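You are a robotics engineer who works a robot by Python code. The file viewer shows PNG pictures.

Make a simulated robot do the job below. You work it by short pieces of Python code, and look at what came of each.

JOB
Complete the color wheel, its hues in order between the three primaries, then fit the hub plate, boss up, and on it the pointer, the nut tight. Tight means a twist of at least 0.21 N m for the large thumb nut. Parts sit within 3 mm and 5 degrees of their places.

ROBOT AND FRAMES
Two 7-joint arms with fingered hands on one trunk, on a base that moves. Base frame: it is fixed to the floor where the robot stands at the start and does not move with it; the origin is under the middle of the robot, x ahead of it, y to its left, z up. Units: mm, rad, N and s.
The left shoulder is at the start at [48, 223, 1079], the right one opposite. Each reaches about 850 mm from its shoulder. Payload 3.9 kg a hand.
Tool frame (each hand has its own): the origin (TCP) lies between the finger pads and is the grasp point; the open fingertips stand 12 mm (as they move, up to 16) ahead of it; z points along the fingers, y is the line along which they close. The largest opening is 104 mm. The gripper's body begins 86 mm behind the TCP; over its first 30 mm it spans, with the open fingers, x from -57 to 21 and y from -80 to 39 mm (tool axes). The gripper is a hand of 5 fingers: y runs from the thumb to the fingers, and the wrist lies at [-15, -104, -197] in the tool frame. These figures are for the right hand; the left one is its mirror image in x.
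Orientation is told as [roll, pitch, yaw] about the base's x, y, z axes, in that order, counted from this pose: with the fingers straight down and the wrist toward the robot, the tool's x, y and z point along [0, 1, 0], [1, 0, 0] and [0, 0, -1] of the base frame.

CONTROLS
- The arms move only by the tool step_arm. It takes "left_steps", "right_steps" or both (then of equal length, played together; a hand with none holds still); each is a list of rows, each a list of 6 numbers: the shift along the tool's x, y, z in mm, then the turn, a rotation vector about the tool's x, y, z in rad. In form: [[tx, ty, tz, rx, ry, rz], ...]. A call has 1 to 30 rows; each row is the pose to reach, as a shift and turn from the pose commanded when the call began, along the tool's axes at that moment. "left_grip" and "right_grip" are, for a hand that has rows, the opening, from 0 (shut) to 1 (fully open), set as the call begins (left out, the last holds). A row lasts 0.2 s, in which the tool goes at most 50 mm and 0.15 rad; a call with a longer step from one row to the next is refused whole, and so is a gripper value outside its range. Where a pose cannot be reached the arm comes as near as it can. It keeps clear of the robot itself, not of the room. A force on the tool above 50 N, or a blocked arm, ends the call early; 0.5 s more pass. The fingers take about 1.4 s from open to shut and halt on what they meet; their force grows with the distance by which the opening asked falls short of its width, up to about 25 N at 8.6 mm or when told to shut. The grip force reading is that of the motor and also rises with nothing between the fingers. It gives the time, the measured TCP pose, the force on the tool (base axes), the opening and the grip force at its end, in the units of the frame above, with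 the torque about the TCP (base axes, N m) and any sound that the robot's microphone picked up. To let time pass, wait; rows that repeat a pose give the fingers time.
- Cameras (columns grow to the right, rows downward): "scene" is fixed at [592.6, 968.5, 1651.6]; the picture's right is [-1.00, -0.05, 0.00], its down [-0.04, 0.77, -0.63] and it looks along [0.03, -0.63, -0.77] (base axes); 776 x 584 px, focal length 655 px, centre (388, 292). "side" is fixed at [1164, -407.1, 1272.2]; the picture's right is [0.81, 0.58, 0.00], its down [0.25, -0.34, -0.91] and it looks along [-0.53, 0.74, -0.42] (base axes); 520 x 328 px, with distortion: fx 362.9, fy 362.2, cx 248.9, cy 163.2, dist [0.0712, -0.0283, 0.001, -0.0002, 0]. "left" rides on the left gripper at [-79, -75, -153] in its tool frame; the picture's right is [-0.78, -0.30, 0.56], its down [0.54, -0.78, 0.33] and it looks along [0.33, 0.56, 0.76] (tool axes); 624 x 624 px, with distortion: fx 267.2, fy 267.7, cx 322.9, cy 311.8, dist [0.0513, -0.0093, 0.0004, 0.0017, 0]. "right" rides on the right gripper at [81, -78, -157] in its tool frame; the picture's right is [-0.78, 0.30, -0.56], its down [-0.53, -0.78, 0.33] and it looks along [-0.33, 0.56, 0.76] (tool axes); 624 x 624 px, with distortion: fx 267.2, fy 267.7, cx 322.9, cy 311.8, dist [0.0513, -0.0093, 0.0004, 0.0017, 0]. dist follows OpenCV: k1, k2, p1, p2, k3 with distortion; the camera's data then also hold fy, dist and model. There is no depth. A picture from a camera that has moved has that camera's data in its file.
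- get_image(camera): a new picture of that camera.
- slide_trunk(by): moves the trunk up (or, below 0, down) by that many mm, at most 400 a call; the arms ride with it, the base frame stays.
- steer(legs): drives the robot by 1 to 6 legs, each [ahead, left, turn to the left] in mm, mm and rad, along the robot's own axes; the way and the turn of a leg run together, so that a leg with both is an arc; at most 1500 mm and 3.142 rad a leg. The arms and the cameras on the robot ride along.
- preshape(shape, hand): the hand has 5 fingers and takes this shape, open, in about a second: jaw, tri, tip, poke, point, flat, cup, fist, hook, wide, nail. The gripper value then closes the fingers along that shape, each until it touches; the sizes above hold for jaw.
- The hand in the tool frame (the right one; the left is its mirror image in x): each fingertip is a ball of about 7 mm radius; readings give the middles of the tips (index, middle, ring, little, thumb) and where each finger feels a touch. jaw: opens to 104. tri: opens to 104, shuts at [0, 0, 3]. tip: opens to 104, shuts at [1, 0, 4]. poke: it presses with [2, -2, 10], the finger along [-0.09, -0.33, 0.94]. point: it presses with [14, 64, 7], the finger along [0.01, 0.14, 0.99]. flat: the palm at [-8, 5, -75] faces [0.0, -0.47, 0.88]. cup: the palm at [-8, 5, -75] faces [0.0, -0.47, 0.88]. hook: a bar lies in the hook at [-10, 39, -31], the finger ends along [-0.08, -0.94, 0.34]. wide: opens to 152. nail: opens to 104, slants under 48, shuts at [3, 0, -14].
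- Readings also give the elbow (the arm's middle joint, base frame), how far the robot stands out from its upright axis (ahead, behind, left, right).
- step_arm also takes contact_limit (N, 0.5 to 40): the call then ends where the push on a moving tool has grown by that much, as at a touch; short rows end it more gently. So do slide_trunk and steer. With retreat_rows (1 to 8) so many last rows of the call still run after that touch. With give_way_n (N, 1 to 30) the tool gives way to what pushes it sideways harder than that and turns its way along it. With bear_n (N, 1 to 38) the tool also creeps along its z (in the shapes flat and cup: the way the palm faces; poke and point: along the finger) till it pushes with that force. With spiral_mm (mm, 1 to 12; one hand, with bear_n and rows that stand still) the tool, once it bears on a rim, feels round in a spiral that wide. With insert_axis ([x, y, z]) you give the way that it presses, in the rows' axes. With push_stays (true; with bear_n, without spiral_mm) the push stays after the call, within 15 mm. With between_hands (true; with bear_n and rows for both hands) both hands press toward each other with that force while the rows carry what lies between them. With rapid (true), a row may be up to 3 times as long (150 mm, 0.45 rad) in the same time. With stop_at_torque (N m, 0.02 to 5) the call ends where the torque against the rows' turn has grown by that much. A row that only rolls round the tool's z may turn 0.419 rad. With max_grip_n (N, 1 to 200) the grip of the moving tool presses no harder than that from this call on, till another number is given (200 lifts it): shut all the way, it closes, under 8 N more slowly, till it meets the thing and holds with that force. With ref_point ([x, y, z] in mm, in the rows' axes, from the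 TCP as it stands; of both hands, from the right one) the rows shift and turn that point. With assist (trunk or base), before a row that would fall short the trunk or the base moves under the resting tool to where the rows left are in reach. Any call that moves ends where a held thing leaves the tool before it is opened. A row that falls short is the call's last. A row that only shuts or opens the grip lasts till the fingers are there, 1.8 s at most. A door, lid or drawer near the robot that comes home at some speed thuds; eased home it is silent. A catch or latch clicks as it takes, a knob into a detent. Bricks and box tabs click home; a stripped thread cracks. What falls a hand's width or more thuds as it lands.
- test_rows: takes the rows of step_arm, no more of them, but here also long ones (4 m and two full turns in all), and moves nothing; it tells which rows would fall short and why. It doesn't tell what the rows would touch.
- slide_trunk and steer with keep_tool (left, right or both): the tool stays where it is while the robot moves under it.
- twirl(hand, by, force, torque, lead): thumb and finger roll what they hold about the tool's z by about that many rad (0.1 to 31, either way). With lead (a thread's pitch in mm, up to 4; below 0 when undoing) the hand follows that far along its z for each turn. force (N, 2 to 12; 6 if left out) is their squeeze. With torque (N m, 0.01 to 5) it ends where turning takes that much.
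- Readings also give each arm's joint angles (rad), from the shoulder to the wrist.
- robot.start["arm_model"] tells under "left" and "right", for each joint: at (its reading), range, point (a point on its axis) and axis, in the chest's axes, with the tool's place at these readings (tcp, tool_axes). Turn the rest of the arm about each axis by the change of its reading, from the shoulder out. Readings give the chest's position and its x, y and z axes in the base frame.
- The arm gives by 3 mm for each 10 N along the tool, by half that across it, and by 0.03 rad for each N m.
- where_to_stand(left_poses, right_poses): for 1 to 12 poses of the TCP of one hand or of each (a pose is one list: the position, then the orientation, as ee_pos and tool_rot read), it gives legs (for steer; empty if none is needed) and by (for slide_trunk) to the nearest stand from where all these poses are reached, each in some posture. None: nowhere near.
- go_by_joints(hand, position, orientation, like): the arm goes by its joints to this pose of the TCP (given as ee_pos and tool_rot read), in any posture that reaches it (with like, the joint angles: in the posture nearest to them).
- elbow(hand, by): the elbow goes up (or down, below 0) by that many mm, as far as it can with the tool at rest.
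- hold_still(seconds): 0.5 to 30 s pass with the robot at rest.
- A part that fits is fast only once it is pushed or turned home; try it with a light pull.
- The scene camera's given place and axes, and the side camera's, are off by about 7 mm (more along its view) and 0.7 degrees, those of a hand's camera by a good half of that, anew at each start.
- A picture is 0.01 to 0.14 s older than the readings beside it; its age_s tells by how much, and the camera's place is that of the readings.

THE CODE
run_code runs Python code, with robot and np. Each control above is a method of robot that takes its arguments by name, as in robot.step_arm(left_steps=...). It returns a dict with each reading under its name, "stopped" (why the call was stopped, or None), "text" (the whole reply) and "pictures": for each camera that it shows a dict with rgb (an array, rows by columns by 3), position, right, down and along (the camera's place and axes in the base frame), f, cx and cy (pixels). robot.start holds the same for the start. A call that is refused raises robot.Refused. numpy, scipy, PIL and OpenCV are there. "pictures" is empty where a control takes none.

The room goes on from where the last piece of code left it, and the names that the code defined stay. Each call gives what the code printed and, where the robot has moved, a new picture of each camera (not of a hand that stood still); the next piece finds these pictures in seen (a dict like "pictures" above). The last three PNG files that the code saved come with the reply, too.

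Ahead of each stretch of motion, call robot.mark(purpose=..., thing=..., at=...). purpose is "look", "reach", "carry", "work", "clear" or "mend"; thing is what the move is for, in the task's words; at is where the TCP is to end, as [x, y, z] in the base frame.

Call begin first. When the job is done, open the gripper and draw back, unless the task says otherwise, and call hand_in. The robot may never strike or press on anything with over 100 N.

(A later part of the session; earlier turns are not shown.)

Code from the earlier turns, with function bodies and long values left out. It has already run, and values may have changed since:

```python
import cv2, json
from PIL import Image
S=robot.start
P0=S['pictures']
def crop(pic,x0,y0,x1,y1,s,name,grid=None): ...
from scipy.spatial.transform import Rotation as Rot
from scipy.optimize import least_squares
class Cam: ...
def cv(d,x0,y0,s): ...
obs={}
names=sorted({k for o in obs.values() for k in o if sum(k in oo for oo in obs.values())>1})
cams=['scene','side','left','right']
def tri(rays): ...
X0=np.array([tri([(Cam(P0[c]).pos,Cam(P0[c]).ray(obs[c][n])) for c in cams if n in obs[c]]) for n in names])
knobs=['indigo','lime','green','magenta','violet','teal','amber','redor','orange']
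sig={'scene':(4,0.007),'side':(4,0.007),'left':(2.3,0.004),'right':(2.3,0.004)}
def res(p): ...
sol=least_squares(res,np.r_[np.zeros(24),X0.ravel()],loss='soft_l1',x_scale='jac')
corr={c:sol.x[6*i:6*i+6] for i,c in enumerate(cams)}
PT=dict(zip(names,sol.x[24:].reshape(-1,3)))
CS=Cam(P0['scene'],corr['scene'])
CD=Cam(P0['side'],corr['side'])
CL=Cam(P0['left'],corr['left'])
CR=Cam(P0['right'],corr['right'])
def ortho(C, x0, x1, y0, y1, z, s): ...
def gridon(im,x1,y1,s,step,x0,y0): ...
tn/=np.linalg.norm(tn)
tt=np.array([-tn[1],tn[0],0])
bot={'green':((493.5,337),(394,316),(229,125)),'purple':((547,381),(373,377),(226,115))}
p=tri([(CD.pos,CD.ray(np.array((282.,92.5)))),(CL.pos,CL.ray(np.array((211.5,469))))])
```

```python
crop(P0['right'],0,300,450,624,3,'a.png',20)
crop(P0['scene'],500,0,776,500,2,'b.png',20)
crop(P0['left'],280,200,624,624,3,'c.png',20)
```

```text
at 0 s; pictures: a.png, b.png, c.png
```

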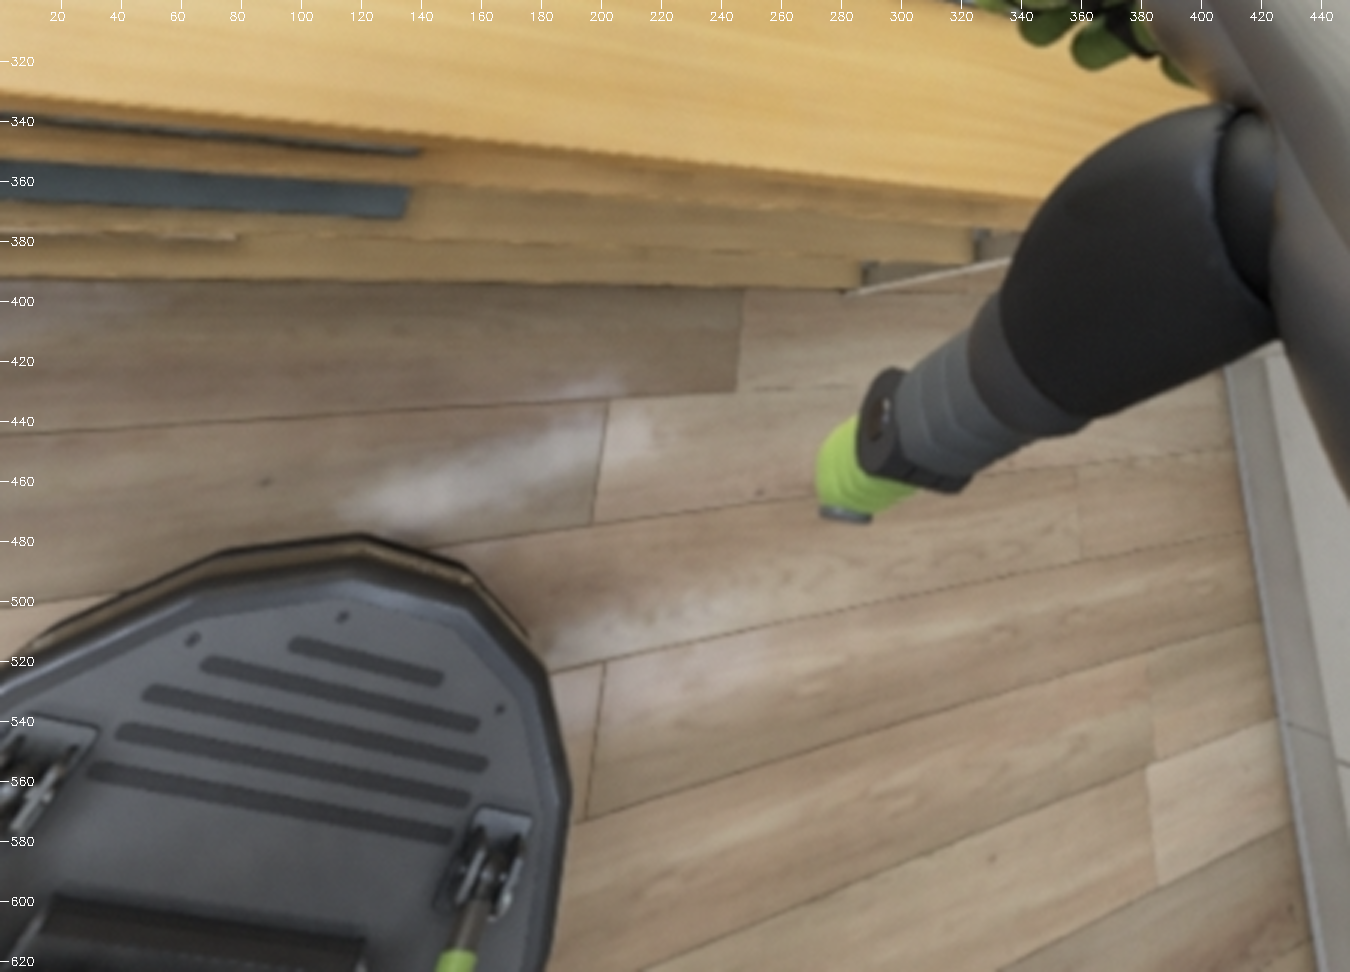

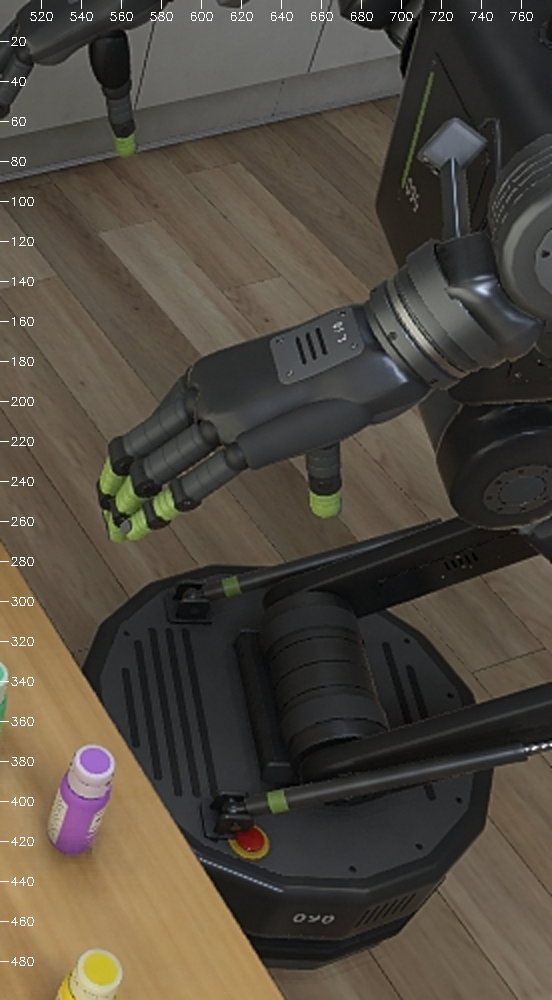

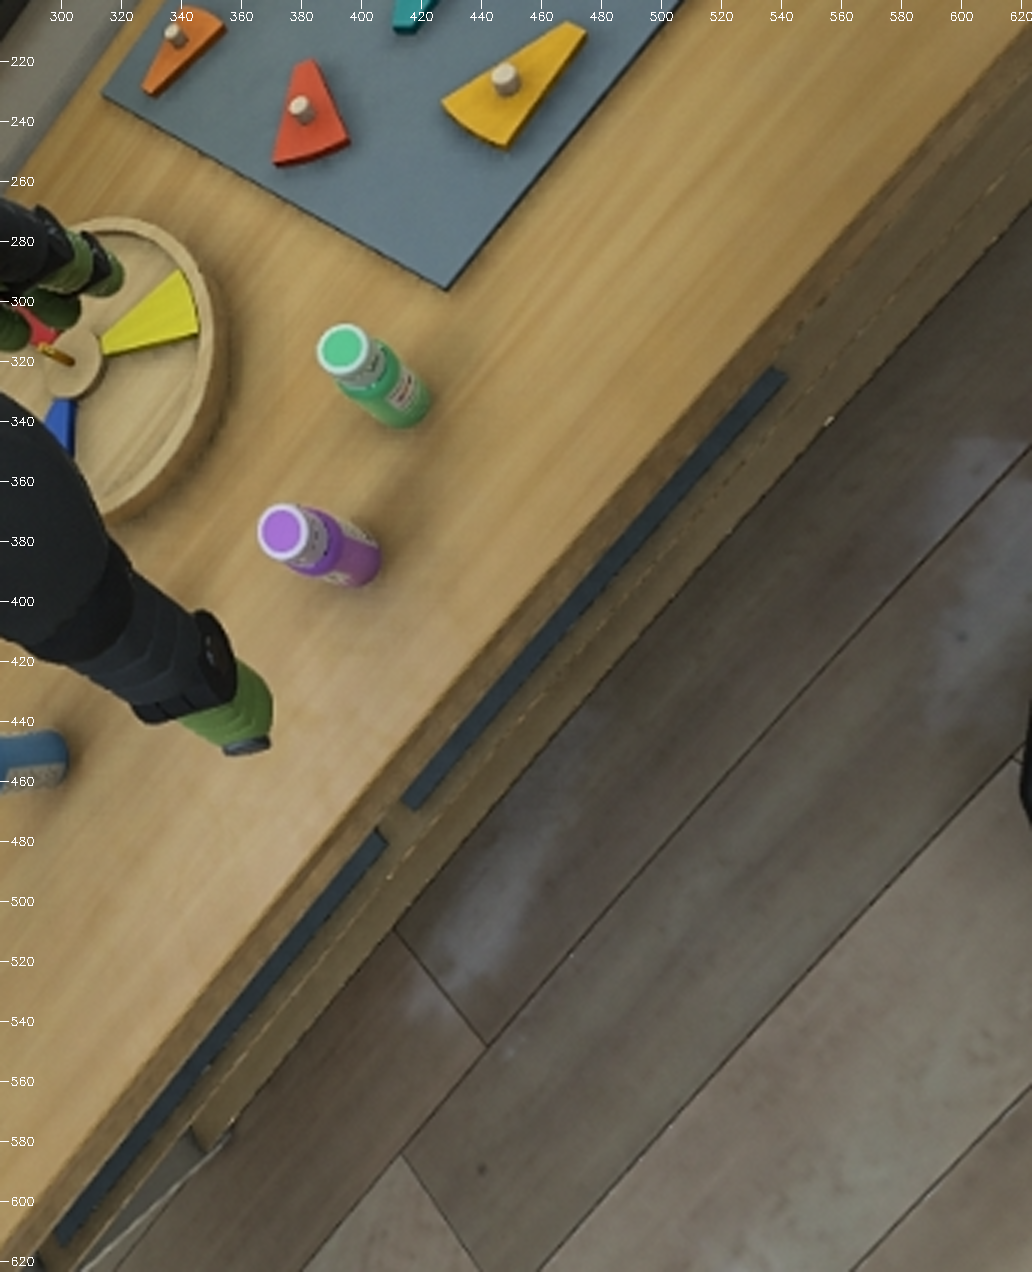

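```python
for z in (0,50,100,200,250):
    print('z',z)
    for uv in [(120,477.5),(73,483),(155,488),(15,512)]:
        p=CR.hit(np.array(uv,float),float(z)); print('  base R',uv,p.round(0),np.hypot(p[0],p[1]).round(0))
    for uv in [(655,484),(540,337)]:
        p=CS.hit(np.array(uv,float),float(z)); print('  base S',uv,p.round(0),np.hypot(p[0],p[1]).round(0))
    p=CR.hit(np.array((200,394.5)),float(z)); q=CL.hit(np.array((480,432.)),float(z)); print('  cab',p@tn,q@tn)
p=tri([(CR.pos,CR.ray(np.array((134.,372)))),(CL.pos,CL.ray(np.array((542.,326))))]); print('shelf item',p,p@tn,p@tt)
# window frame
p=tri([(CR.pos,CR.ray(np.array((345.,139)))),(CL.pos,CL.ray(np.array((407.,27))))]); print('win',p,p@tn,p@tt)
p=tri([(CR.pos,CR.ray(np.array((345.,139)))),(CD.pos,CD.ray(np.array((411.,273))))]); print('win',p,p@tn,p@tt)
print(robot.where_to_stand(left_poses=[[*PT['stud'],0,0,0.4],[*PT['ptr'],0,0,0.0],[*PT['indigo'],0,0,0.0]]) if False else '')
import inspect
print([m for m in dir(robot) if not m.startswith('_')])
```

```text
z 0
  base R (120, 477.5) [249.  44.   0.] 253.0
  base R (73, 483) [206. 150.   0.] 255.0
  base R (155, 488) [249. -71.   0.] 259.0
  base R (15, 512) [118. 226.   0.] 255.0
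  base S (655, 484) [-65. 231.   0.] 240.0
  base S (540, 337) [ 194. -229.    0.] 300.0
  cab 506.320722152657 501.2822939797979
z 50
  base R (120, 477.5) [254.  48.  50.] 258.0
  base R (73, 483) [212. 149.  50.] 259.0
  base R (155, 488) [254. -63.  50.] 261.0
  base R (15, 512) [128. 222.  50.] 256.0
  base S (655, 484) [-45. 254.  50.] 257.0
  base S (540, 337) [ 206. -193.   50.] 282.0
  cab 501.3371628549925 497.73055400919037
z 100
  base R (120, 477.5) [258.  51. 100.] 263.0
  base R (73, 483) [219. 148. 100.] 264.0
  base R (155, 488) [258. -55. 100.] 264.0
  base R (15, 512) [138. 218. 100.] 258.0
  base S (655, 484) [-25. 276. 100.] 277.0
  base S (540, 337) [ 218. -157.  100.] 269.0
  cab 496.3536035573279 494.1788140385829
z 200
  base R (120, 477.5) [267.  58. 200.] 273.0
  base R (73, 483) [231. 146. 200.] 274.0
  base R (155, 488) [267. -39. 200.] 270.0
  base R (15, 512) [157. 210. 200.] 262.0
  base S (655, 484) [ 15. 320. 200.] 321.0
  base S (540, 337) [243. -84. 200.] 257.0
  cab 486.38648496199886 487.07533409736783
z 250
  base R (120, 477.5) [272.  61. 250.] 279.0
  base R (73, 483) [238. 145. 250.] 278.0
  base R (155, 488) [272. -31. 250.] 274.0
  base R (15, 512) [167. 206. 250.] 265.0
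  base S (655, 484) [ 35. 343. 250.] 345.0
  base S (540, 337) [255. -48. 250.] 259.0
  cab 481.4029256643343 483.5235941267603
shelf item [490.349 182.641 379.508] 522.7051744095154 -24.065548961549233
win [1098.093   84.039  892.761] 1043.2375429111808 -352.88318913965514
win [1101.422   82.886  891.327] 1045.8483667940613 -355.24822585823745

['Refused', 'start']
at 0 s; pictures: none, as the robot has not moved
```

```python
from scipy.ndimage import map_coordinates, gaussian_filter
def lin(rgb): return (rgb.astype(np.float32)/255.)
def Rz(a): c,s=np.cos(a),np.sin(a); return np.array([[c,-s,0],[s,c,0],[0,0,1.]])
# wedge model, origin: knob axis at wedge top; x outward
WP=dict(r1=30.5,r2=109.5,g=0.8,h=10.,rk=78.,a=6.5,hk=16.)
def wedge_outline(W,n=(14,10,3)):
    r1,r2,g,rk=W['r1'],W['r2'],W['g'],W['rk']; al=np.radians(15)
    P=[];N=[]
    for sg in (1,-1):
        d=np.array([np.cos(al),sg*np.sin(al)]); nn=np.array([-np.sin(al),sg*np.cos(al)])
        for t in np.linspace(r1+5,r2-5,n[0]): P.append(d*t-nn*g); N.append(nn)
    for a in np.linspace(-al*0.8,al*0.8,n[1]):
        d=np.array([np.cos(a),np.sin(a)]); P.append(d*r2); N.append(d)
    for y in np.linspace(-3.5,3.5,n[2]): P.append(np.array([r1,y])); N.append(np.array([-1.,0]))
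    P=np.array(P)-[rk,0]; N=np.array(N)
    return np.c_[P,np.zeros(len(P))],np.c_[N,np.zeros(len(P))]
def wedge_poly(W):
    r1,r2,g,rk=W['r1'],W['r2'],W['g'],W['rk']; al=np.radians(15); b=al-g/r2
    y1=r1*np.tan(al)-g/np.cos(al)
    P=[(r1,-y1)]+[(r2*np.cos(a),r2*np.sin(a)) for a in np.linspace(-b,b,9)]+[(r1,y1)]
    P=np.array(P)-[rk,0]; return np.c_[P,np.zeros(len(P))]
def draw(C,polys,box,s,name=None,col=(0,255,0)):
    x0,y0,x1,y1=box; x0=max(x0,0);y0=max(y0,0); c=cv2.resize(np.ascontiguousarray(C.rgb[y0:y1,x0:x1]),None,fx=s,fy=s,interpolation=cv2.INTER_CUBIC)
    for P in polys:
        uv=(C.proj(P)-[x0,y0]+0.5)*s-0.5
        if len(P)==1: cv2.circle(c,tuple(int(v) for v in uv[0]),2,(255,0,0),-1)
        else: cv2.polylines(c,[(uv*16).astype(np.int32)],True,col,1,cv2.LINE_AA,4)
    if name: Image.fromarray(c).save(name)
    return c
def circ(c,r,n=48): a=np.linspace(0,2*np.pi,n,endpoint=False); return np.array(c)+np.c_[r*np.cos(a),r*np.sin(a),0*a]
head0=dict(amber=99,orange=-73,redor=158,magenta=104,violet=-155,indigo=-165,teal=-50,green=103,lime=40)
def wpolys(p,th,W,R=None):
    R=Rz(th) if R is None else R; P=wedge_poly(W)
    return [p+P@R.T,p+(P-[0,0,W['h']])@R.T,p+circ([0,0,W['hk']],W['a'])@R.T]
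pl=[]
for k in knobs: pl+=wpolys(PT[k]-[0,0,16],np.radians(head0[k]),WP)
draw(CS,pl,(160,135,470,425),4,'a.png'); draw(CR,pl,(0,30,350,310),3,'b.png')
r=robot.test_rows(left_steps=[[0,200,200,0,0,0],[0,400,280,0,0,0]]); print(r)
```

```text
{'stopped': None, 'text': 'left hand would fall short: row 2 (row 2: joint 1, 2 at its end (1 is at the shoulder); short by 68.0 mm and 0.0 rad; the last pose is in reach with the trunk moved by -100.0 mm; with assist the robot looks for a place from which the rows are in reach)\nleft fingertips at the last pose, as now bent (base frame): [[831.0, 443.0, 834.0], [832.0, 460.0, 833.0], [833.0, 477.0, 837.0], [830.0, 492.0, 856.0], [714.0, 449.0, 835.0]]', 'left hand would fall short': 'row 2 (row 2: joint 1, 2 at its end (1 is at the shoulder); short by 68.0 mm and 0.0 rad; the last pose is in reach with the trunk moved by -100.0 mm; with assist the robot looks for a place from which the rows are in reach)', 'left fingertips at the last pose, as now bent (base frame)': [[831.0, 443.0, 834.0], [832.0, 460.0, 833.0], [833.0, 477.0, 837.0], [830.0, 492.0, 856.0], [714.0, 449.0, 835.0]], 'pictures': {}}
at 0 s; pictures: scene, side, a.png, b.png
```

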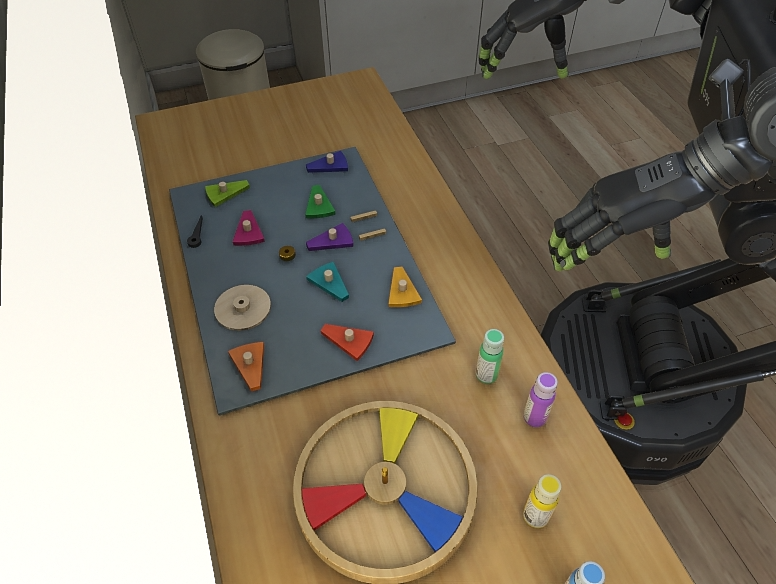

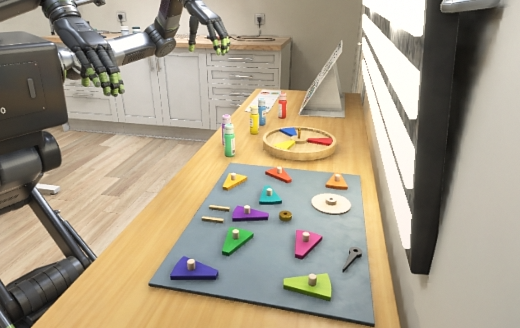

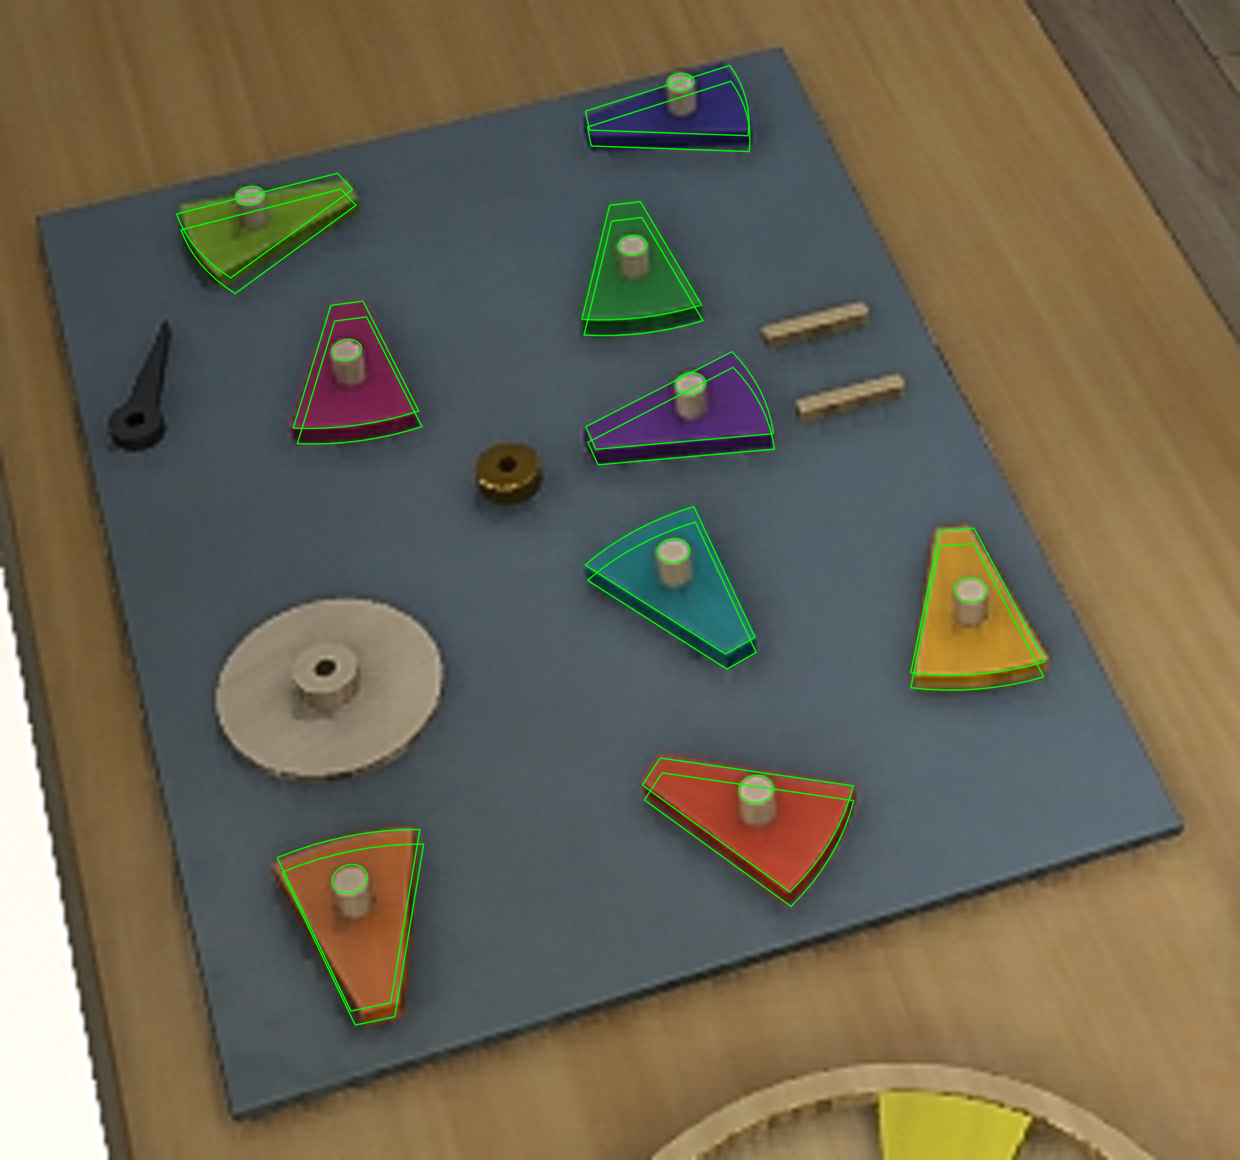

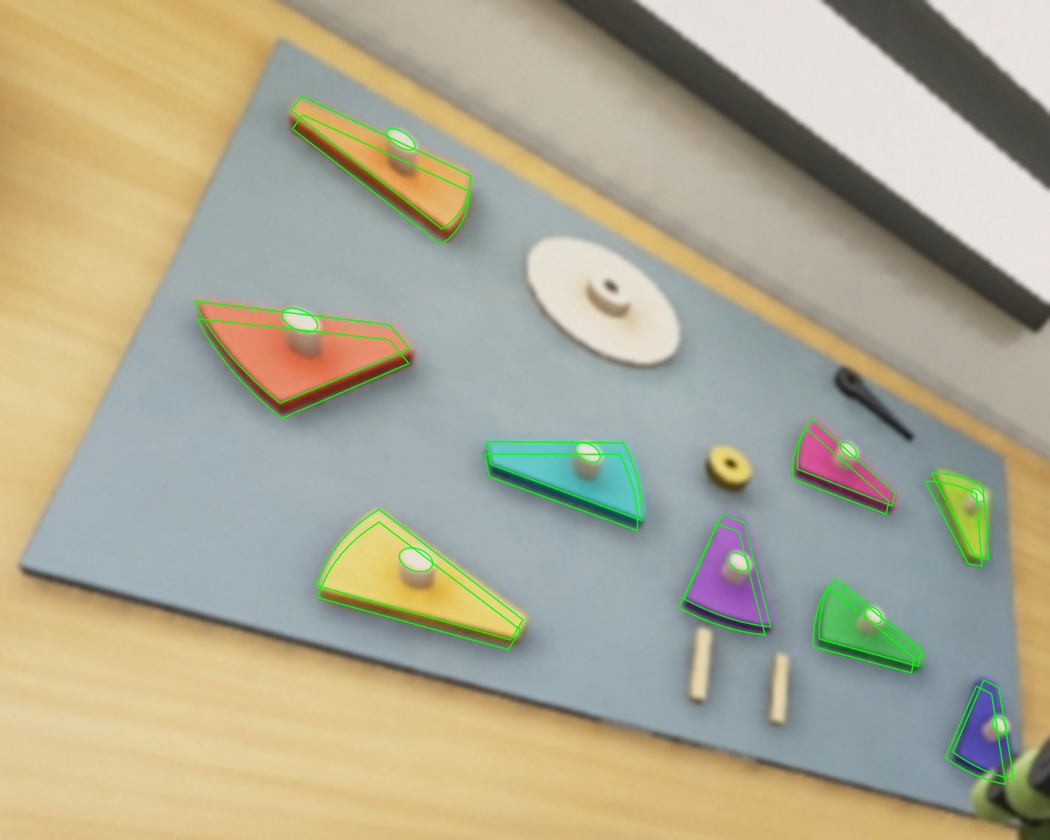

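```python
def edge_search(C,X,T,rng=2.5,img=None,minc=0.03):
    # X 3D points, T 3D tangents -> measured uv, normals, strength
    img=C.rgb if img is None else img
    uv=C.proj(X); t=C.proj(X+T*0.5)-uv; t/=np.linalg.norm(t,axis=1,keepdims=True)+1e-9; n=np.c_[-t[:,1],t[:,0]]
    ds=0.25; ss=np.arange(-rng-1.5,rng+1.5+1e-6,ds); prof=0
    for o in (-1.,0,1.):
        pts=uv[:,None]+n[:,None]*ss[None,:,None]+t[:,None]*o
        prof=prof+np.stack([map_coordinates(img[...,c].astype(np.float32)/255,[pts[...,1],pts[...,0]],order=1,mode='nearest') for c in range(3)],-1)/3
    g=np.linalg.norm(prof[:,4:]-prof[:,:-4],axis=-1); sg=ss[2:-2]
    from scipy.ndimage import gaussian_filter1d
    g=gaussian_filter1d(g,1.5,axis=1,mode='nearest')
    w=np.exp(-0.5*(sg/(rng*1.0))**2)*(np.abs(sg)<=rng)
    pk=np.zeros_like(g,bool); pk[:,1:-1]=(g[:,1:-1]>=g[:,:-2])&(g[:,1:-1]>=g[:,2:])
    i=np.argmax(g*w*pk,1); ok=(i>0)&(i<len(sg)-1); i=np.clip(i,1,len(sg)-2); r=np.arange(len(X))
    a,b,c=g[r,i-1],g[r,i],g[r,i+1]; off=sg[i]+ds*0.5*(a-c)/(a-2*b+c-1e-9)
    H,Wd=img.shape[:2]
    cc=(X-C.pos)@C.R
    ok&=(b>minc)&(uv[:,0]>3)&(uv[:,0]<Wd-4)&(uv[:,1]>3)&(uv[:,1]<H-4)&(cc[:,2]>10)&((cc[:,0]**2+cc[:,1]**2)<3.2*cc[:,2]**2)
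    return uv+n*off[:,None],n,b,ok
def wedge_edges(p,R,W,campos,knob=True,bottom=True,n=(14,10,3)):
    P,N=wedge_outline(W,n); T=np.c_[-N[:,1],N[:,0],N[:,2]]
    X=[P];TT=[T]
    cl=(campos-p)@R
    facing=np.einsum('ij,ij->i',N,cl-P)/np.linalg.norm(cl-P,axis=1)
    vis=[np.ones(len(P),bool)]
    X.append(P-[0,0,W['h']]);TT.append(T);vis.append((facing>0.25)&bottom)
    if knob:
        a=np.linspace(0,2*np.pi,12,endpoint=False); d=np.c_[np.cos(a),np.sin(a),0*a]
        X.append(d*W['a']+[0,0,W['hk']]);TT.append(np.c_[-d[:,1],d[:,0],d[:,2]]);vis.append(d@cl/np.linalg.norm(cl[:2])<0.1)
        e=np.array([-cl[1],cl[0],0]);e/=np.linalg.norm(e)
        X.append(np.array([sg*e*W['a']+[0,0,W['hk']*f] for sg in(1,-1) for f in (0.3,0.5,0.7)]));TT.append(np.tile([0,0,1.],(6,1)));vis.append(np.ones(6,bool))
        X.append(d*W['a']);TT.append(np.c_[-d[:,1],d[:,0],d[:,2]]);vis.append(d@cl/np.linalg.norm(cl[:2])>0.3)
        # occlusion by the knob
        Q=X[0]; v=cl-Q; s=np.clip(-(Q[:,0]*v[:,0]+Q[:,1]*v[:,1])/(v[:,0]**2+v[:,1]**2),0,(W['hk']+2)/v[:,2]); q=Q+v*s[:,None]
        vis[0]=np.hypot(q[:,0],q[:,1])>W['a']+3
    return p+np.vstack(X)@R.T,np.vstack(TT)@R.T,np.concatenate(vis)
wk=['r1','r2','g','h','rk','a','hk']
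def unpack(p):
    co={c:p[6*i:6*i+6] for i,c in enumerate(cams)}; W=dict(zip(wk,p[24:31])); z=p[31]; ps=p[32:59].reshape(9,3); X=p[59:].reshape(-1,3); return co,W,z,ps,X
extra=['A','C','D','stud','studb','yo1','yo2','hub','nut']
sig={'scene':(np.array([4,4,9.]),0.007),'side':(np.array([4,4,9.]),0.007),'left':(np.array([2.5,2.5,6]),0.004),'right':(np.array([2.5,2.5,6]),0.004)}
p=np.r_[np.concatenate([corr[c] for c in cams]),[WP[k] for k in wk],816.6,np.array([[*PT[k][:2],np.radians(head0[k] if k!='lime' else 33)] for k in knobs]).ravel(),np.concatenate([PT[k] for k in extra])]
for it,rng in enumerate([3,2,1.5,1.2]):
    co,W,z,ps,X=unpack(p); M={}
    for c in cams:
        C=Cam(P0[c],co[c])
        for j,k in enumerate(knobs):
            E,T,vis=wedge_edges(np.r_[ps[j,:2],z],Rz(ps[j,2]),W,C.pos)
            m,n,b,ok=edge_search(C,E,T,rng); M[c,k]=(m,n,ok&vis)
    def res(p):
        co,W,z,ps,X=unpack(p); r=[]
        for c in cams:
            C=Cam(P0[c],co[c])
            for j,k in enumerate(knobs):
                E,T,vis=wedge_edges(np.r_[ps[j,:2],z],Rz(ps[j,2]),W,C.pos); m,n,ok=M[c,k]
                r.append((((C.proj(E)-m)*n).sum(1))[ok]/0.5)
            for j,k in enumerate(extra):
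                if k in obs[c]: r.append((C.proj(X[j])-obs[c][k])/0.3)
            r.append(co[c][:3]/sig[c][0]); r.append(co[c][3:]/sig[c][1])
        return np.concatenate(r)
    s_=least_squares(res,p,loss='soft_l1',x_scale='jac',max_nfev=12); p=s_.x; print(np.sqrt(np.mean(s_.fun**2))*0.5)
co,W,z,ps,X=unpack(p); print(co,W,z)
WD={k:dict(p=np.r_[ps[j,:2],z],th=ps[j,2]) for j,k in enumerate(knobs)}
for k in knobs: print(k,WD[k]['p'].round(1),np.degrees(WD[k]['th']).round(1))
for j,k in enumerate(extra): print(k,X[j].round(1)); PT[k]=X[j]
corr=co; WP=W
CS=Cam(P0['scene'],corr['scene']); CD=Cam(P0['side'],corr['side']); CL=Cam(P0['left'],corr['left']); CR=Cam(P0['right'],corr['right'])
pl=[]
for k in knobs: pl+=wpolys(WD[k]['p'],WD[k]['th'],WP)
draw(CS,pl,(160,135,470,425),4,'a.png'); draw(CL,pl,(300,20,624,300),4,'b.png');
```

```text
0.6145136410131854
0.3490514212880727
0.2616743105927364
0.22157470734283574
{'scene': array([-2.273, -3.709, -1.695, -0.   , -0.007, -0.002]), 'side': array([ 0.469,  1.341, 11.324,  0.001, -0.009, -0.001]), 'left': array([  0.323,   3.748, -14.156,  -0.002,   0.001,   0.002]), 'right': array([ 0.615, -1.153,  7.99 ,  0.001,  0.007,  0.003])} {'r1': np.float64(27.3185941654765), 'r2': np.float64(107.20781433562439), 'g': np.float64(0.016564465018189246), 'h': np.float64(8.876808499250224), 'rk': np.float64(75.66815819573473), 'a': np.float64(6.309215076375451), 'hk': np.float64(15.727953767364838)} 819.0549157107879
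indigo [768.9 -43.2 819.1] -159.2
lime [961.4  49.7 819.1] 30.9
green [777.6  74.5 819.1] 103.3
magenta [896.3 149.5 819.1] 102.7
violet [741.4 162.1 819.1] -154.6
teal [737.6 259.1 819.1] -49.9
amber [613.2 274.  819.1] 101.4
redor [691.8 378.7 819.1] 156.6
orange [840.5 428.7 819.1] -68.6
A [1070.8   41.4  809.5]
C [525.2 368.4 807.8]
D [871.  514.7 808.6]
stud [622.2 614.5 868.1]
studb [622.5 615.8 834.2]
yo1 [635.8 507.3 832.8]
yo2 [581.6 513.9 832.9]
hub [872.8 320.9 825.8]
nut [816.8 203.8 823.6]
at 0 s; pictures: a.png, b.png
```

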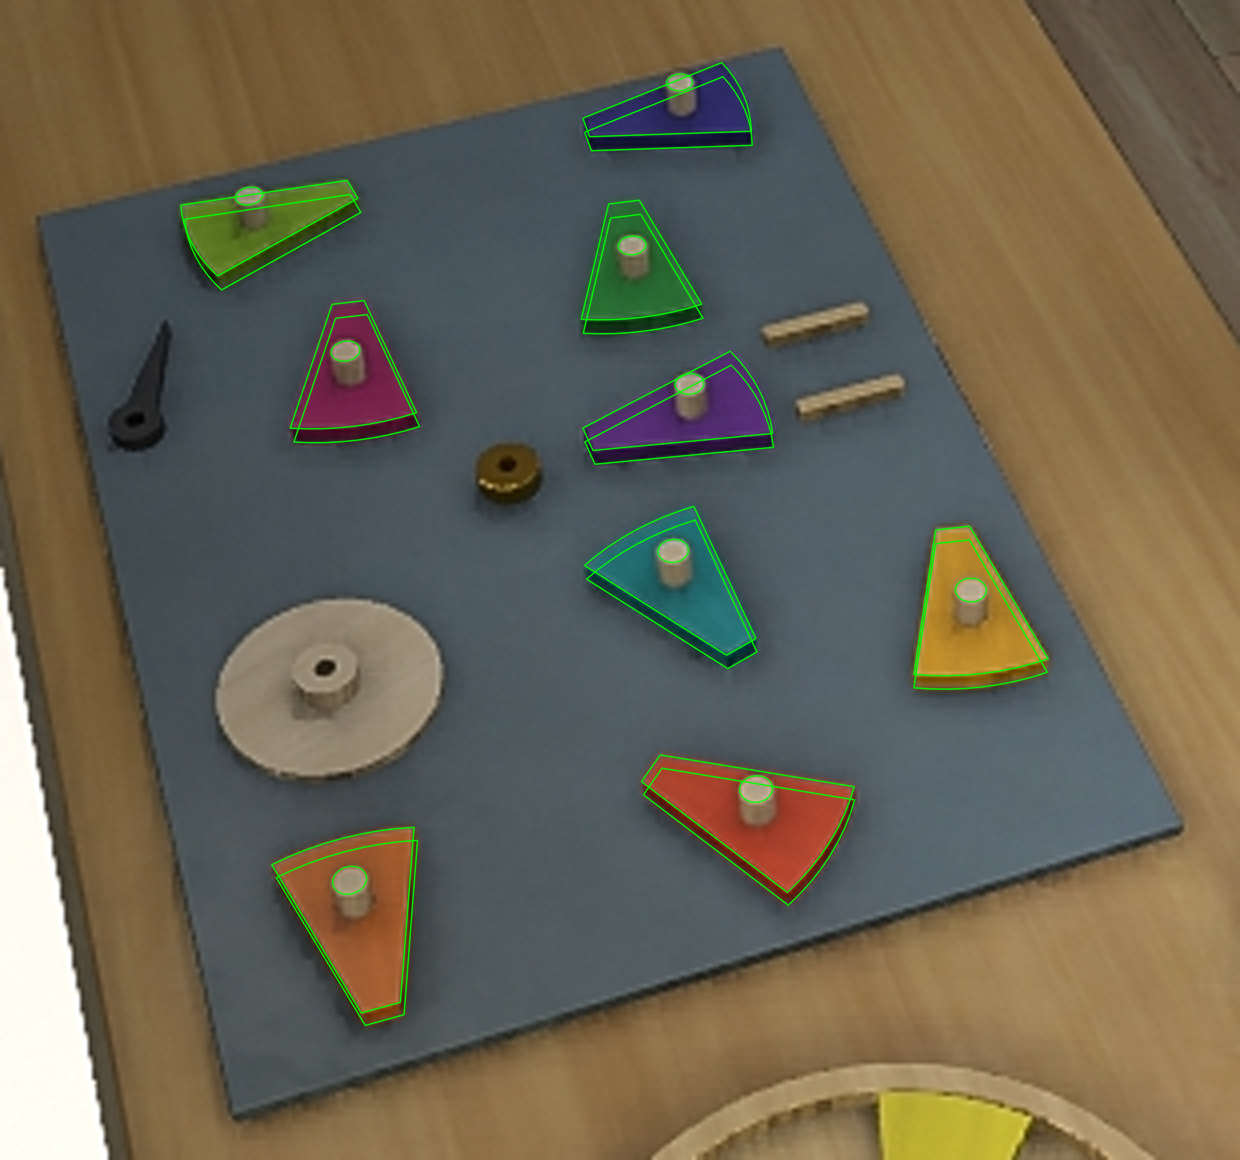

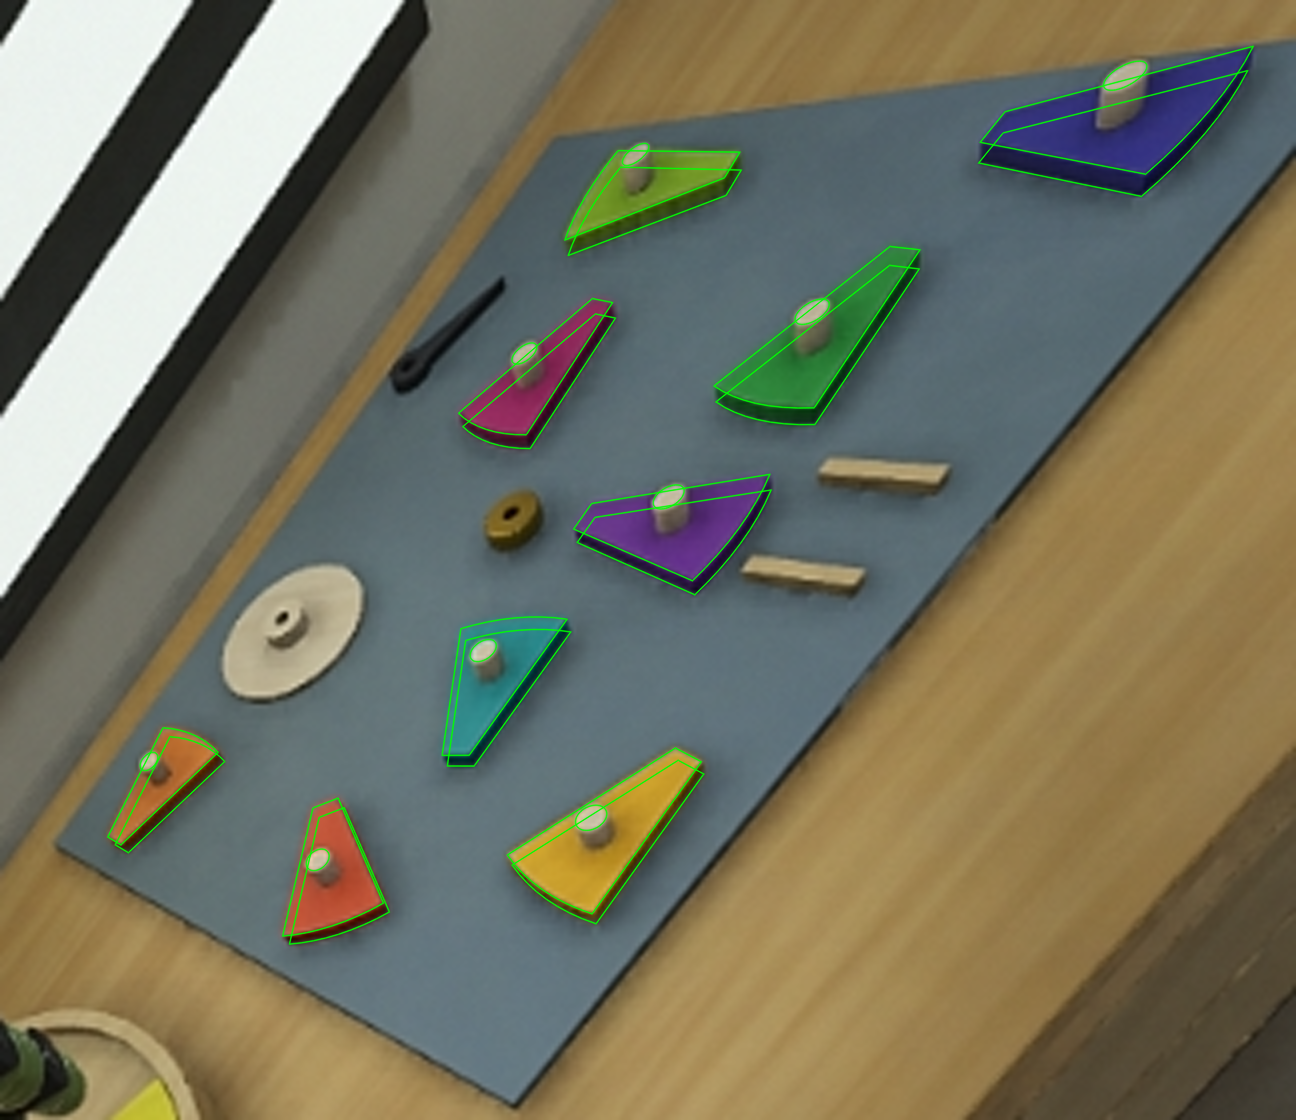

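```python
import time
RB=np.array([[0,1,0],[1,0,0],[0,0,-1.]]).T
def toolR(rpy): return Rot.from_euler('xyz',rpy).as_matrix()@RB
AM=S['arm_model']
def fk(hand,q,full=False):
    m=AM[hand]; R=np.eye(3); t=np.zeros(3); pts=[];axs=[]
    for i in range(7):
        a=np.array(m['axis'][i]);a=a/np.linalg.norm(a); p=np.array(m['point'][i])
        pts.append(R@p+t); axs.append(R@a)
        Ri=Rot.from_rotvec(a*(q[i]-m['at'][i])).as_matrix()
        t=t+R@(p-Ri@p); R=R@Ri
    pos=R@np.array(m['tcp'])+t; Rt=R@np.array(m['tool_axes']).T
    return (pos,Rt,np.array(pts),np.array(axs)) if full else (pos,Rt)
for h in ('left','right'):
    pos,Rt,pts,axs=fk(h,np.zeros(7),True); print(h,pos,'\n',Rt,'\n',pts,'\n',axs)
def rows_to(cur_p,cur_R,poses):
    return [list(map(float,np.r_[cur_R.T@(p-cur_p),Rot.from_matrix(cur_R.T@R).as_rotvec()])) for p,R in poses]
p0=np.array(S['left_ee_pos']);R0=toolR(S['left_tool_rot'])
t0=time.time()
for x in (740,780,820,860,900,950):
    r=robot.test_rows(left_steps=rows_to(p0,R0,[(np.array([x,223,835.]),toolR([0,0,0]))])); print(x,r['text'].split('\n')[0])
print(time.time()-t0)
```

```text
left [   4.056  207.608 -849.503] 
 [[-0.     0.799 -0.601]
 [ 1.     0.002  0.002]
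 [ 0.002 -0.601 -0.799]] 
 [[  39.     151.1      0.9  ]
 [  38.976  220.6      0.996]
 [  39.054  220.841  -97.338]
 [  59.148  221.422 -326.656]
 [  39.206  221.663 -423.49 ]
 [  39.229  222.097 -629.11 ]
 [  39.259  222.305 -684.053]] 
 [[ 0.    -1.    -0.002]
 [ 1.     0.     0.001]
 [-0.001 -0.002  1.   ]
 [ 0.    -1.    -0.002]
 [-0.001 -0.002  1.   ]
 [ 0.    -1.    -0.002]
 [-0.001 -0.002  1.   ]]
right [   4.336 -208.572 -850.328] 
 [[-0.     0.799 -0.601]
 [ 1.     0.002  0.002]
 [ 0.002 -0.601 -0.799]] 
 [[  39.1   -156.       0.2  ]
 [  39.089 -225.5      0.087]
 [  39.211 -225.265  -98.16 ]
 [  59.38  -224.773 -327.48 ]
 [  39.388 -224.531 -424.243]
 [  39.508 -224.117 -629.889]
 [  39.517 -223.997 -684.904]] 
 [[ 0.    -1.    -0.002]
 [-1.    -0.    -0.001]
 [ 0.001  0.002 -1.   ]
 [ 0.    -1.    -0.002]
 [ 0.001  0.002 -1.   ]
 [ 0.    -1.    -0.002]
 [ 0.001  0.002 -1.   ]]
740 left hand would fall short: row 1 (row 1: joint 1, 2 at its end (1 is at the shoulder); short by 65.0 mm and 0.0 rad; another posture of the arm reaches the last pose; with assist the robot looks for a place from which the rows are in reach)
780 left hand would fall short: row 1 (row 1: joint 1, 2 at its end (1 is at the shoulder); short by 101.0 mm and 0.0 rad; another posture of the arm reaches the last pose; with assist the robot looks for a place from which the rows are in reach)
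820 left hand would fall short: row 1 (row 1: joint 1, 2 at its end (1 is at the shoulder); short by 140.0 mm and 0.0 rad; the last pose is in reach with the trunk moved by -100.0 mm; with assist the robot looks for a place from which the rows are in reach)
860 left hand would fall short: row 1 (row 1: joint 1, 2 at its end (1 is at the shoulder); short by 177.0 mm and 0.0 rad; no clear posture reaches the last pose from here; it does with the base 100.0 mm ahead and 0.0 to the left and the trunk moved by -150.0; with assist the robot looks for a place from which the rows are in reach)
900 left hand would fall short: row 1 (row 1: joint 1, 2 at its end (1 is at the shoulder); short by 217.0 mm and 0.0 rad; no clear posture reaches the last pose from here; it does with the base 200.0 mm ahead and 0.0 to the left; with assist the robot looks for a place from which the rows are in reach)
950 left hand would fall short: row 1 (row 1: joint 1, 2 at its end (1 is at the shoulder); short by 266.0 mm and 0.0 rad; no clear posture reaches the last pose from here; it does with the base 200.0 mm ahead and 0.0 to the left and the trunk moved by -150.0; with assist the robot looks for a place from which the rows are in reach)
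2.6636648178100586
at 0 s; pictures: scene, side
```

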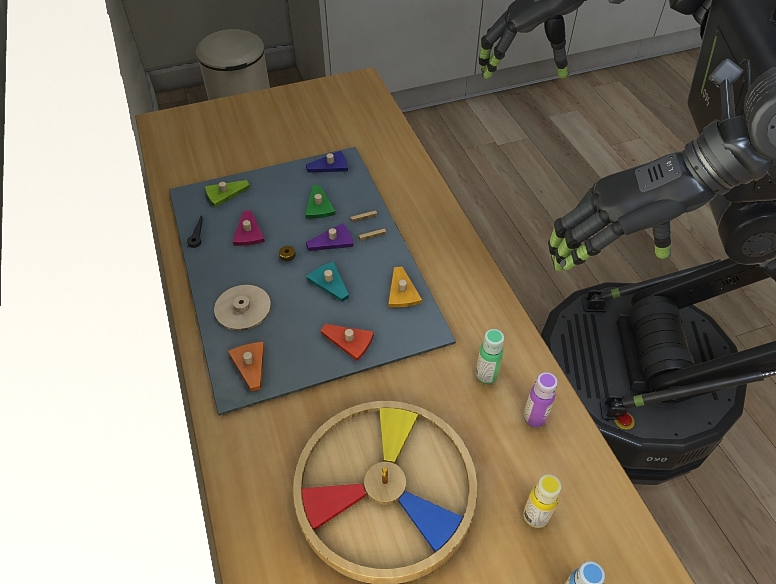

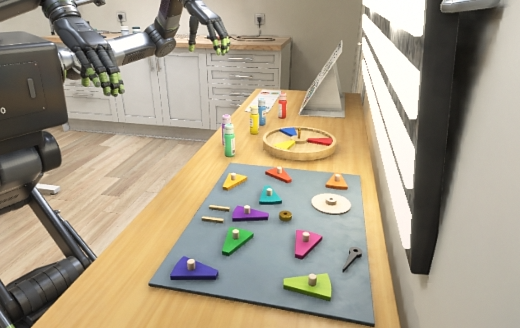

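```python
def Ry_(a): a=np.asarray(a,float); return Rot.from_rotvec(np.stack([0*a,a,0*a],-1)).as_matrix()
SH={'left':np.array([39,220.6,1.0]),'right':np.array([39.1,-225.5,0.1])}
T0=np.array([[0,0.799,-0.601],[1,0,0],[0,-0.601,-0.799]]); T0=Rot.from_matrix(T0).as_matrix()
WR={'left':np.array([15,-104,-197.]),'right':np.array([-15,-104,-197.])}
LIM=np.array(AM['left']['range'])
q4s=np.linspace(0.13,2.6,500); w3s=np.array([20,0,-328.])+np.einsum('nij,j->ni',Ry_(-q4s),np.array([-20,0,-302.])); dls=np.linalg.norm(w3s,axis=1)
SW=np.radians(np.arange(-30,150,5.))
def ik_all(hand,p,R,chp,chR,sw=SW):
    """returns q[nsw,2(wrist flip),7], elbow[nsw,3] (base), swivel 0 = elbow down, + = outward"""
    s=1 if hand=='left' else -1
    w=p+R@WR[hand]; d=chR.T@(w-chp)-SH[hand]; L=np.linalg.norm(d)
    if L>dls[0] or L<dls[-1]: return None
    q4=np.interp(-L,-dls,q4s); w3=np.array([20,0,-328.])+Ry_(-q4)@np.array([-20,0,-302.]); u3=w3/np.linalg.norm(w3)
    e3=np.array([20,0,-328.]); v3=e3-u3*(e3@u3); v3/=np.linalg.norm(v3); B3=np.c_[u3,v3,np.cross(u3,v3)]
    u=d/L; dn=chR.T@np.array([0,0,-1.]); v=dn-u*(dn@u); v/=np.linalg.norm(v); o=s*np.cross(u,v)
    V=np.cos(sw)[:,None]*v+np.sin(sw)[:,None]*o
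    B=np.stack([np.tile(u,(len(sw),1)),V,np.cross(u,V)],-1); R3=B@B3.T
    a=Rot.from_matrix(R3).as_euler('YXZ'); q=np.zeros((len(sw),2,7))
    q[:,:,0]=(((-a[:,0])+1.8)%(2*np.pi)-1.8)[:,None]; q[:,:,1]=s*a[:,1,None]; q[:,:,2]=s*a[:,2,None]; q[:,:,3]=q4
    Rw=np.swapaxes(R3@Ry_(-q4),1,2)@(chR.T@R@T0.T); b=Rot.from_matrix(Rw).as_euler('ZYZ')
    wrap=lambda x:(x+np.pi)%(2*np.pi)-np.pi
    q[:,0,4]=s*b[:,0]; q[:,0,5]=-b[:,1]; q[:,0,6]=s*b[:,2]
    q[:,1,4]=wrap(s*b[:,0]+np.pi); q[:,1,5]=b[:,1]; q[:,1,6]=wrap(s*b[:,2]+np.pi)
    el=chp+(SH[hand]+R3@e3)@chR.T
    return q,el,L
chp0=np.array(S['chest position']); chR0=np.array(S['chest axes']).T
for h in ('left','right'):
    q,el,L=ik_all(h,np.array(S[h+'_ee_pos']),toolR(S[h+'_tool_rot']),chp0,chR0)
    i=np.argmin(np.linalg.norm(el-S[h+'_elbow'],axis=1)); print(h,np.degrees(SW[i]),q[i],el[i],S[h+'_joint angles'],S[h+'_elbow'])
def chest_at(x,y,hd,dz=0):
    R=Rz(hd); return np.array([x,y,0])+R@np.array([6.7,3.6,1083+dz]), R@Rz(-0.002)@chR0
WC=PT['studb'].copy(); th_y=np.radians(-97.6)
order=['amber','orange','redor',None,'magenta','violet','indigo',None,'teal','green','lime']
SLOT={k:th_y+np.radians(30*(i+1)) for i,k in enumerate(order) if k}
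def slotpos(k,rk=78.): return WC+rk*np.array([np.cos(SLOT[k]),np.sin(SLOT[k]),0])
for k in SLOT: print(k,np.degrees(SLOT[k]).round(1),(np.degrees(SLOT[k]-WD[k]['th'])%360).round(1))
YW=np.radians(np.arange(-180,240,5.))
def score(hand,p,yaw,ch,flip,zmin=975):
    r=ik_all(hand,p,toolR([0,0,yaw]),*ch)
    if r is None: return -1,None
    q,el,L=r; q=q[:,flip]
    m=np.minimum(q-LIM[:,0],LIM[:,1]-q); m[:,3]-=0.2; m=m.min(1); m=np.minimum(m,1.45-q[:,1]+0.1); m=np.minimum(m,(el[:,2]-zmin)/200+0.1)
    i=np.argmax(m); return m[i],(q[i],el[i],SW[i])
import warnings; warnings.filterwarnings('ignore')
def stand(n,t,hd): c=n*tn+t*tt; return chest_at(c[0],c[1],hd)
def report(hand,ch,flip,verbose=True):
    worst=[]
    for k in SLOT:
        a=np.array([score(hand,WD[k]['p']+[0,0,12],y,ch,flip)[0] for y in YW]); b=np.array([score(hand,slotpos(k)+[0,0,12],y,ch,flip)[0] for y in YW])
        d=(SLOT[k]-WD[k]['th'])%(2*np.pi); best=(-2,)
        for dd in (d,d-2*np.pi):
            m=np.minimum(a,np.interp(YW+dd,YW,b,left=-1,right=-1)); i=np.argmax(m)
            if m[i]>best[0]: best=(m[i],np.degrees(YW[i]),np.degrees(YW[i]+dd))
        worst.append(best[0])
        if verbose: print(' ',k,np.round(best,2),'pick',np.degrees(YW[a>0.05][[0,-1]]) if (a>0.05).any() else None,'place',np.degrees(YW[b>0.05][[0,-1]]) if (b>0.05).any() else None)
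    return np.round(worst,2)
t0=time.time()
for flip in (0,1):
    print('right',flip); report('right',stand(190,150,np.radians(23+40)),flip)
    print('left',flip); report('left',stand(190,-150,np.radians(23-40)),flip)
print(time.time()-t0)
```

```text
left 59.99999999999999 [[ 3.347  1.52  -2.428  1.885  1.655 -1.69   0.348]
 [ 3.347  1.52  -2.428  1.885 -1.486  1.69  -2.793]] [  61.008  549.877 1108.313] [0.428, 1.651, 0.468, 1.888, 1.679, -1.658, 0.353] [56.5, 549.5, 1116.3]
right 90.0 [[ 2.032  0.15  -1.241  1.755  1.301 -1.891  1.508]
 [ 2.032  0.15  -1.241  1.755 -1.841  1.891 -1.634]] [ 355.58  -253.277 1190.276] [2.047, 0.164, -1.253, 1.766, -1.824, 1.878, -1.627] [354.6, -257.7, 1195.1]
amber -67.6 191.0
orange -37.6 31.0
redor -7.6 195.8
magenta 52.4 309.7
violet 82.4 237.0
indigo 112.4 271.6
teal 172.4 222.3
green 202.4 99.1
lime 232.4 201.5
right 0
  amber [  0.27 155.   -13.99] pick [-180.  235.] place [-180.  235.]
  orange [  0.47 -25.     5.99] pick [-90. 130.] place [-180.  180.]
  redor [   0.38 -175.     20.78] pick [-180.  235.] place [-65. 150.]
  magenta [ 0.29 70.   19.66] pick [-130.  235.] place [-35. 135.]
  violet [  0.27 140.    17.03] pick [-180.  180.] place [-35. 140.]
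  indigo [  0.17 100.    11.57] pick [-80. 120.] place [-45. 155.]
  teal [  0.3  115.   -22.67] pick [-180.  235.] place [-180.  230.]
  green [  0.23 120.   219.14] pick [-65. 150.] place [-180.  235.]
  lime [  0.29 -25.   176.5 ] pick [-95.  60.] place [-180.  235.]
left 0
  amber [   0.22 -105.     86.01] pick [-180.  235.] place [-90. 120.]
  orange [  0.29 -65.   -34.01] pick [-75. 150.] place [-180.  185.]
  redor [  0.24 -95.   100.78] pick [-180.  235.] place [-45. 165.]
  magenta [ 0.3  50.   -0.34] pick [-120.  140.] place [-15. 150.]
  violet [   0.31 -135.    102.03] pick [-180.  235.] place [-15. 155.]
  indigo [   0.27 -155.    116.57] pick [-180.  235.] place [-20. 170.]
  teal [  0.22  95.   -42.67] pick [-180.  235.] place [-70. 130.]
  green [  0.21 210.   -50.86] pick [-180.  235.] place [-80. 120.]
  lime [  0.14  85.   -73.5 ] pick [-85.  85.] place [-85. 115.]
right 1
  amber [  0.27 155.   -13.99] pick [-180.  235.] place [-180.  235.]
  orange [  0.47 -25.     5.99] pick [-90. 130.] place [-180.  180.]
  redor [   0.38 -175.     20.78] pick [-180.  235.] place [-65. 150.]
  magenta [ 0.29 70.   19.66] pick [-130.  235.] place [-35. 135.]
  violet [  0.27 140.    17.03] pick [-180.  180.] place [-35. 140.]
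  indigo [  0.17 100.    11.57] pick [-80. 120.] place [-45. 155.]
  teal [  0.3  115.   -22.67] pick [-180.  235.] place [-180.  230.]
  green [  0.23 120.   219.14] pick [-65. 150.] place [-180.  235.]
  lime [  0.29 -25.   176.5 ] pick [-95.  60.] place [-180.  235.]
left 1
  amber [   0.22 -105.     86.01] pick [-180.  235.] place [-90. 120.]
  orange [  0.29 -65.   -34.01] pick [-75. 150.] place [-180.  185.]
  redor [  0.24 -95.   100.78] pick [-180.  235.] place [-45. 165.]
  magenta [ 0.3  50.   -0.34] pick [-120.  140.] place [-15. 150.]
  violet [   0.31 -135.    102.03] pick [-180.  235.] place [-15. 155.]
  indigo [  0.3   75.   -13.43] pick [-180.  235.] place [-20. 170.]
  teal [  0.22  95.   -42.67] pick [-180.  235.] place [-70. 130.]
  green [  0.21 210.   -50.86] pick [-180.  235.] place [-80. 120.]
  lime [  0.14  85.   -73.5 ] pick [-85.  85.] place [-85. 115.]
5.559600114822388
at 0 s; pictures: none, as the robot has not moved
```

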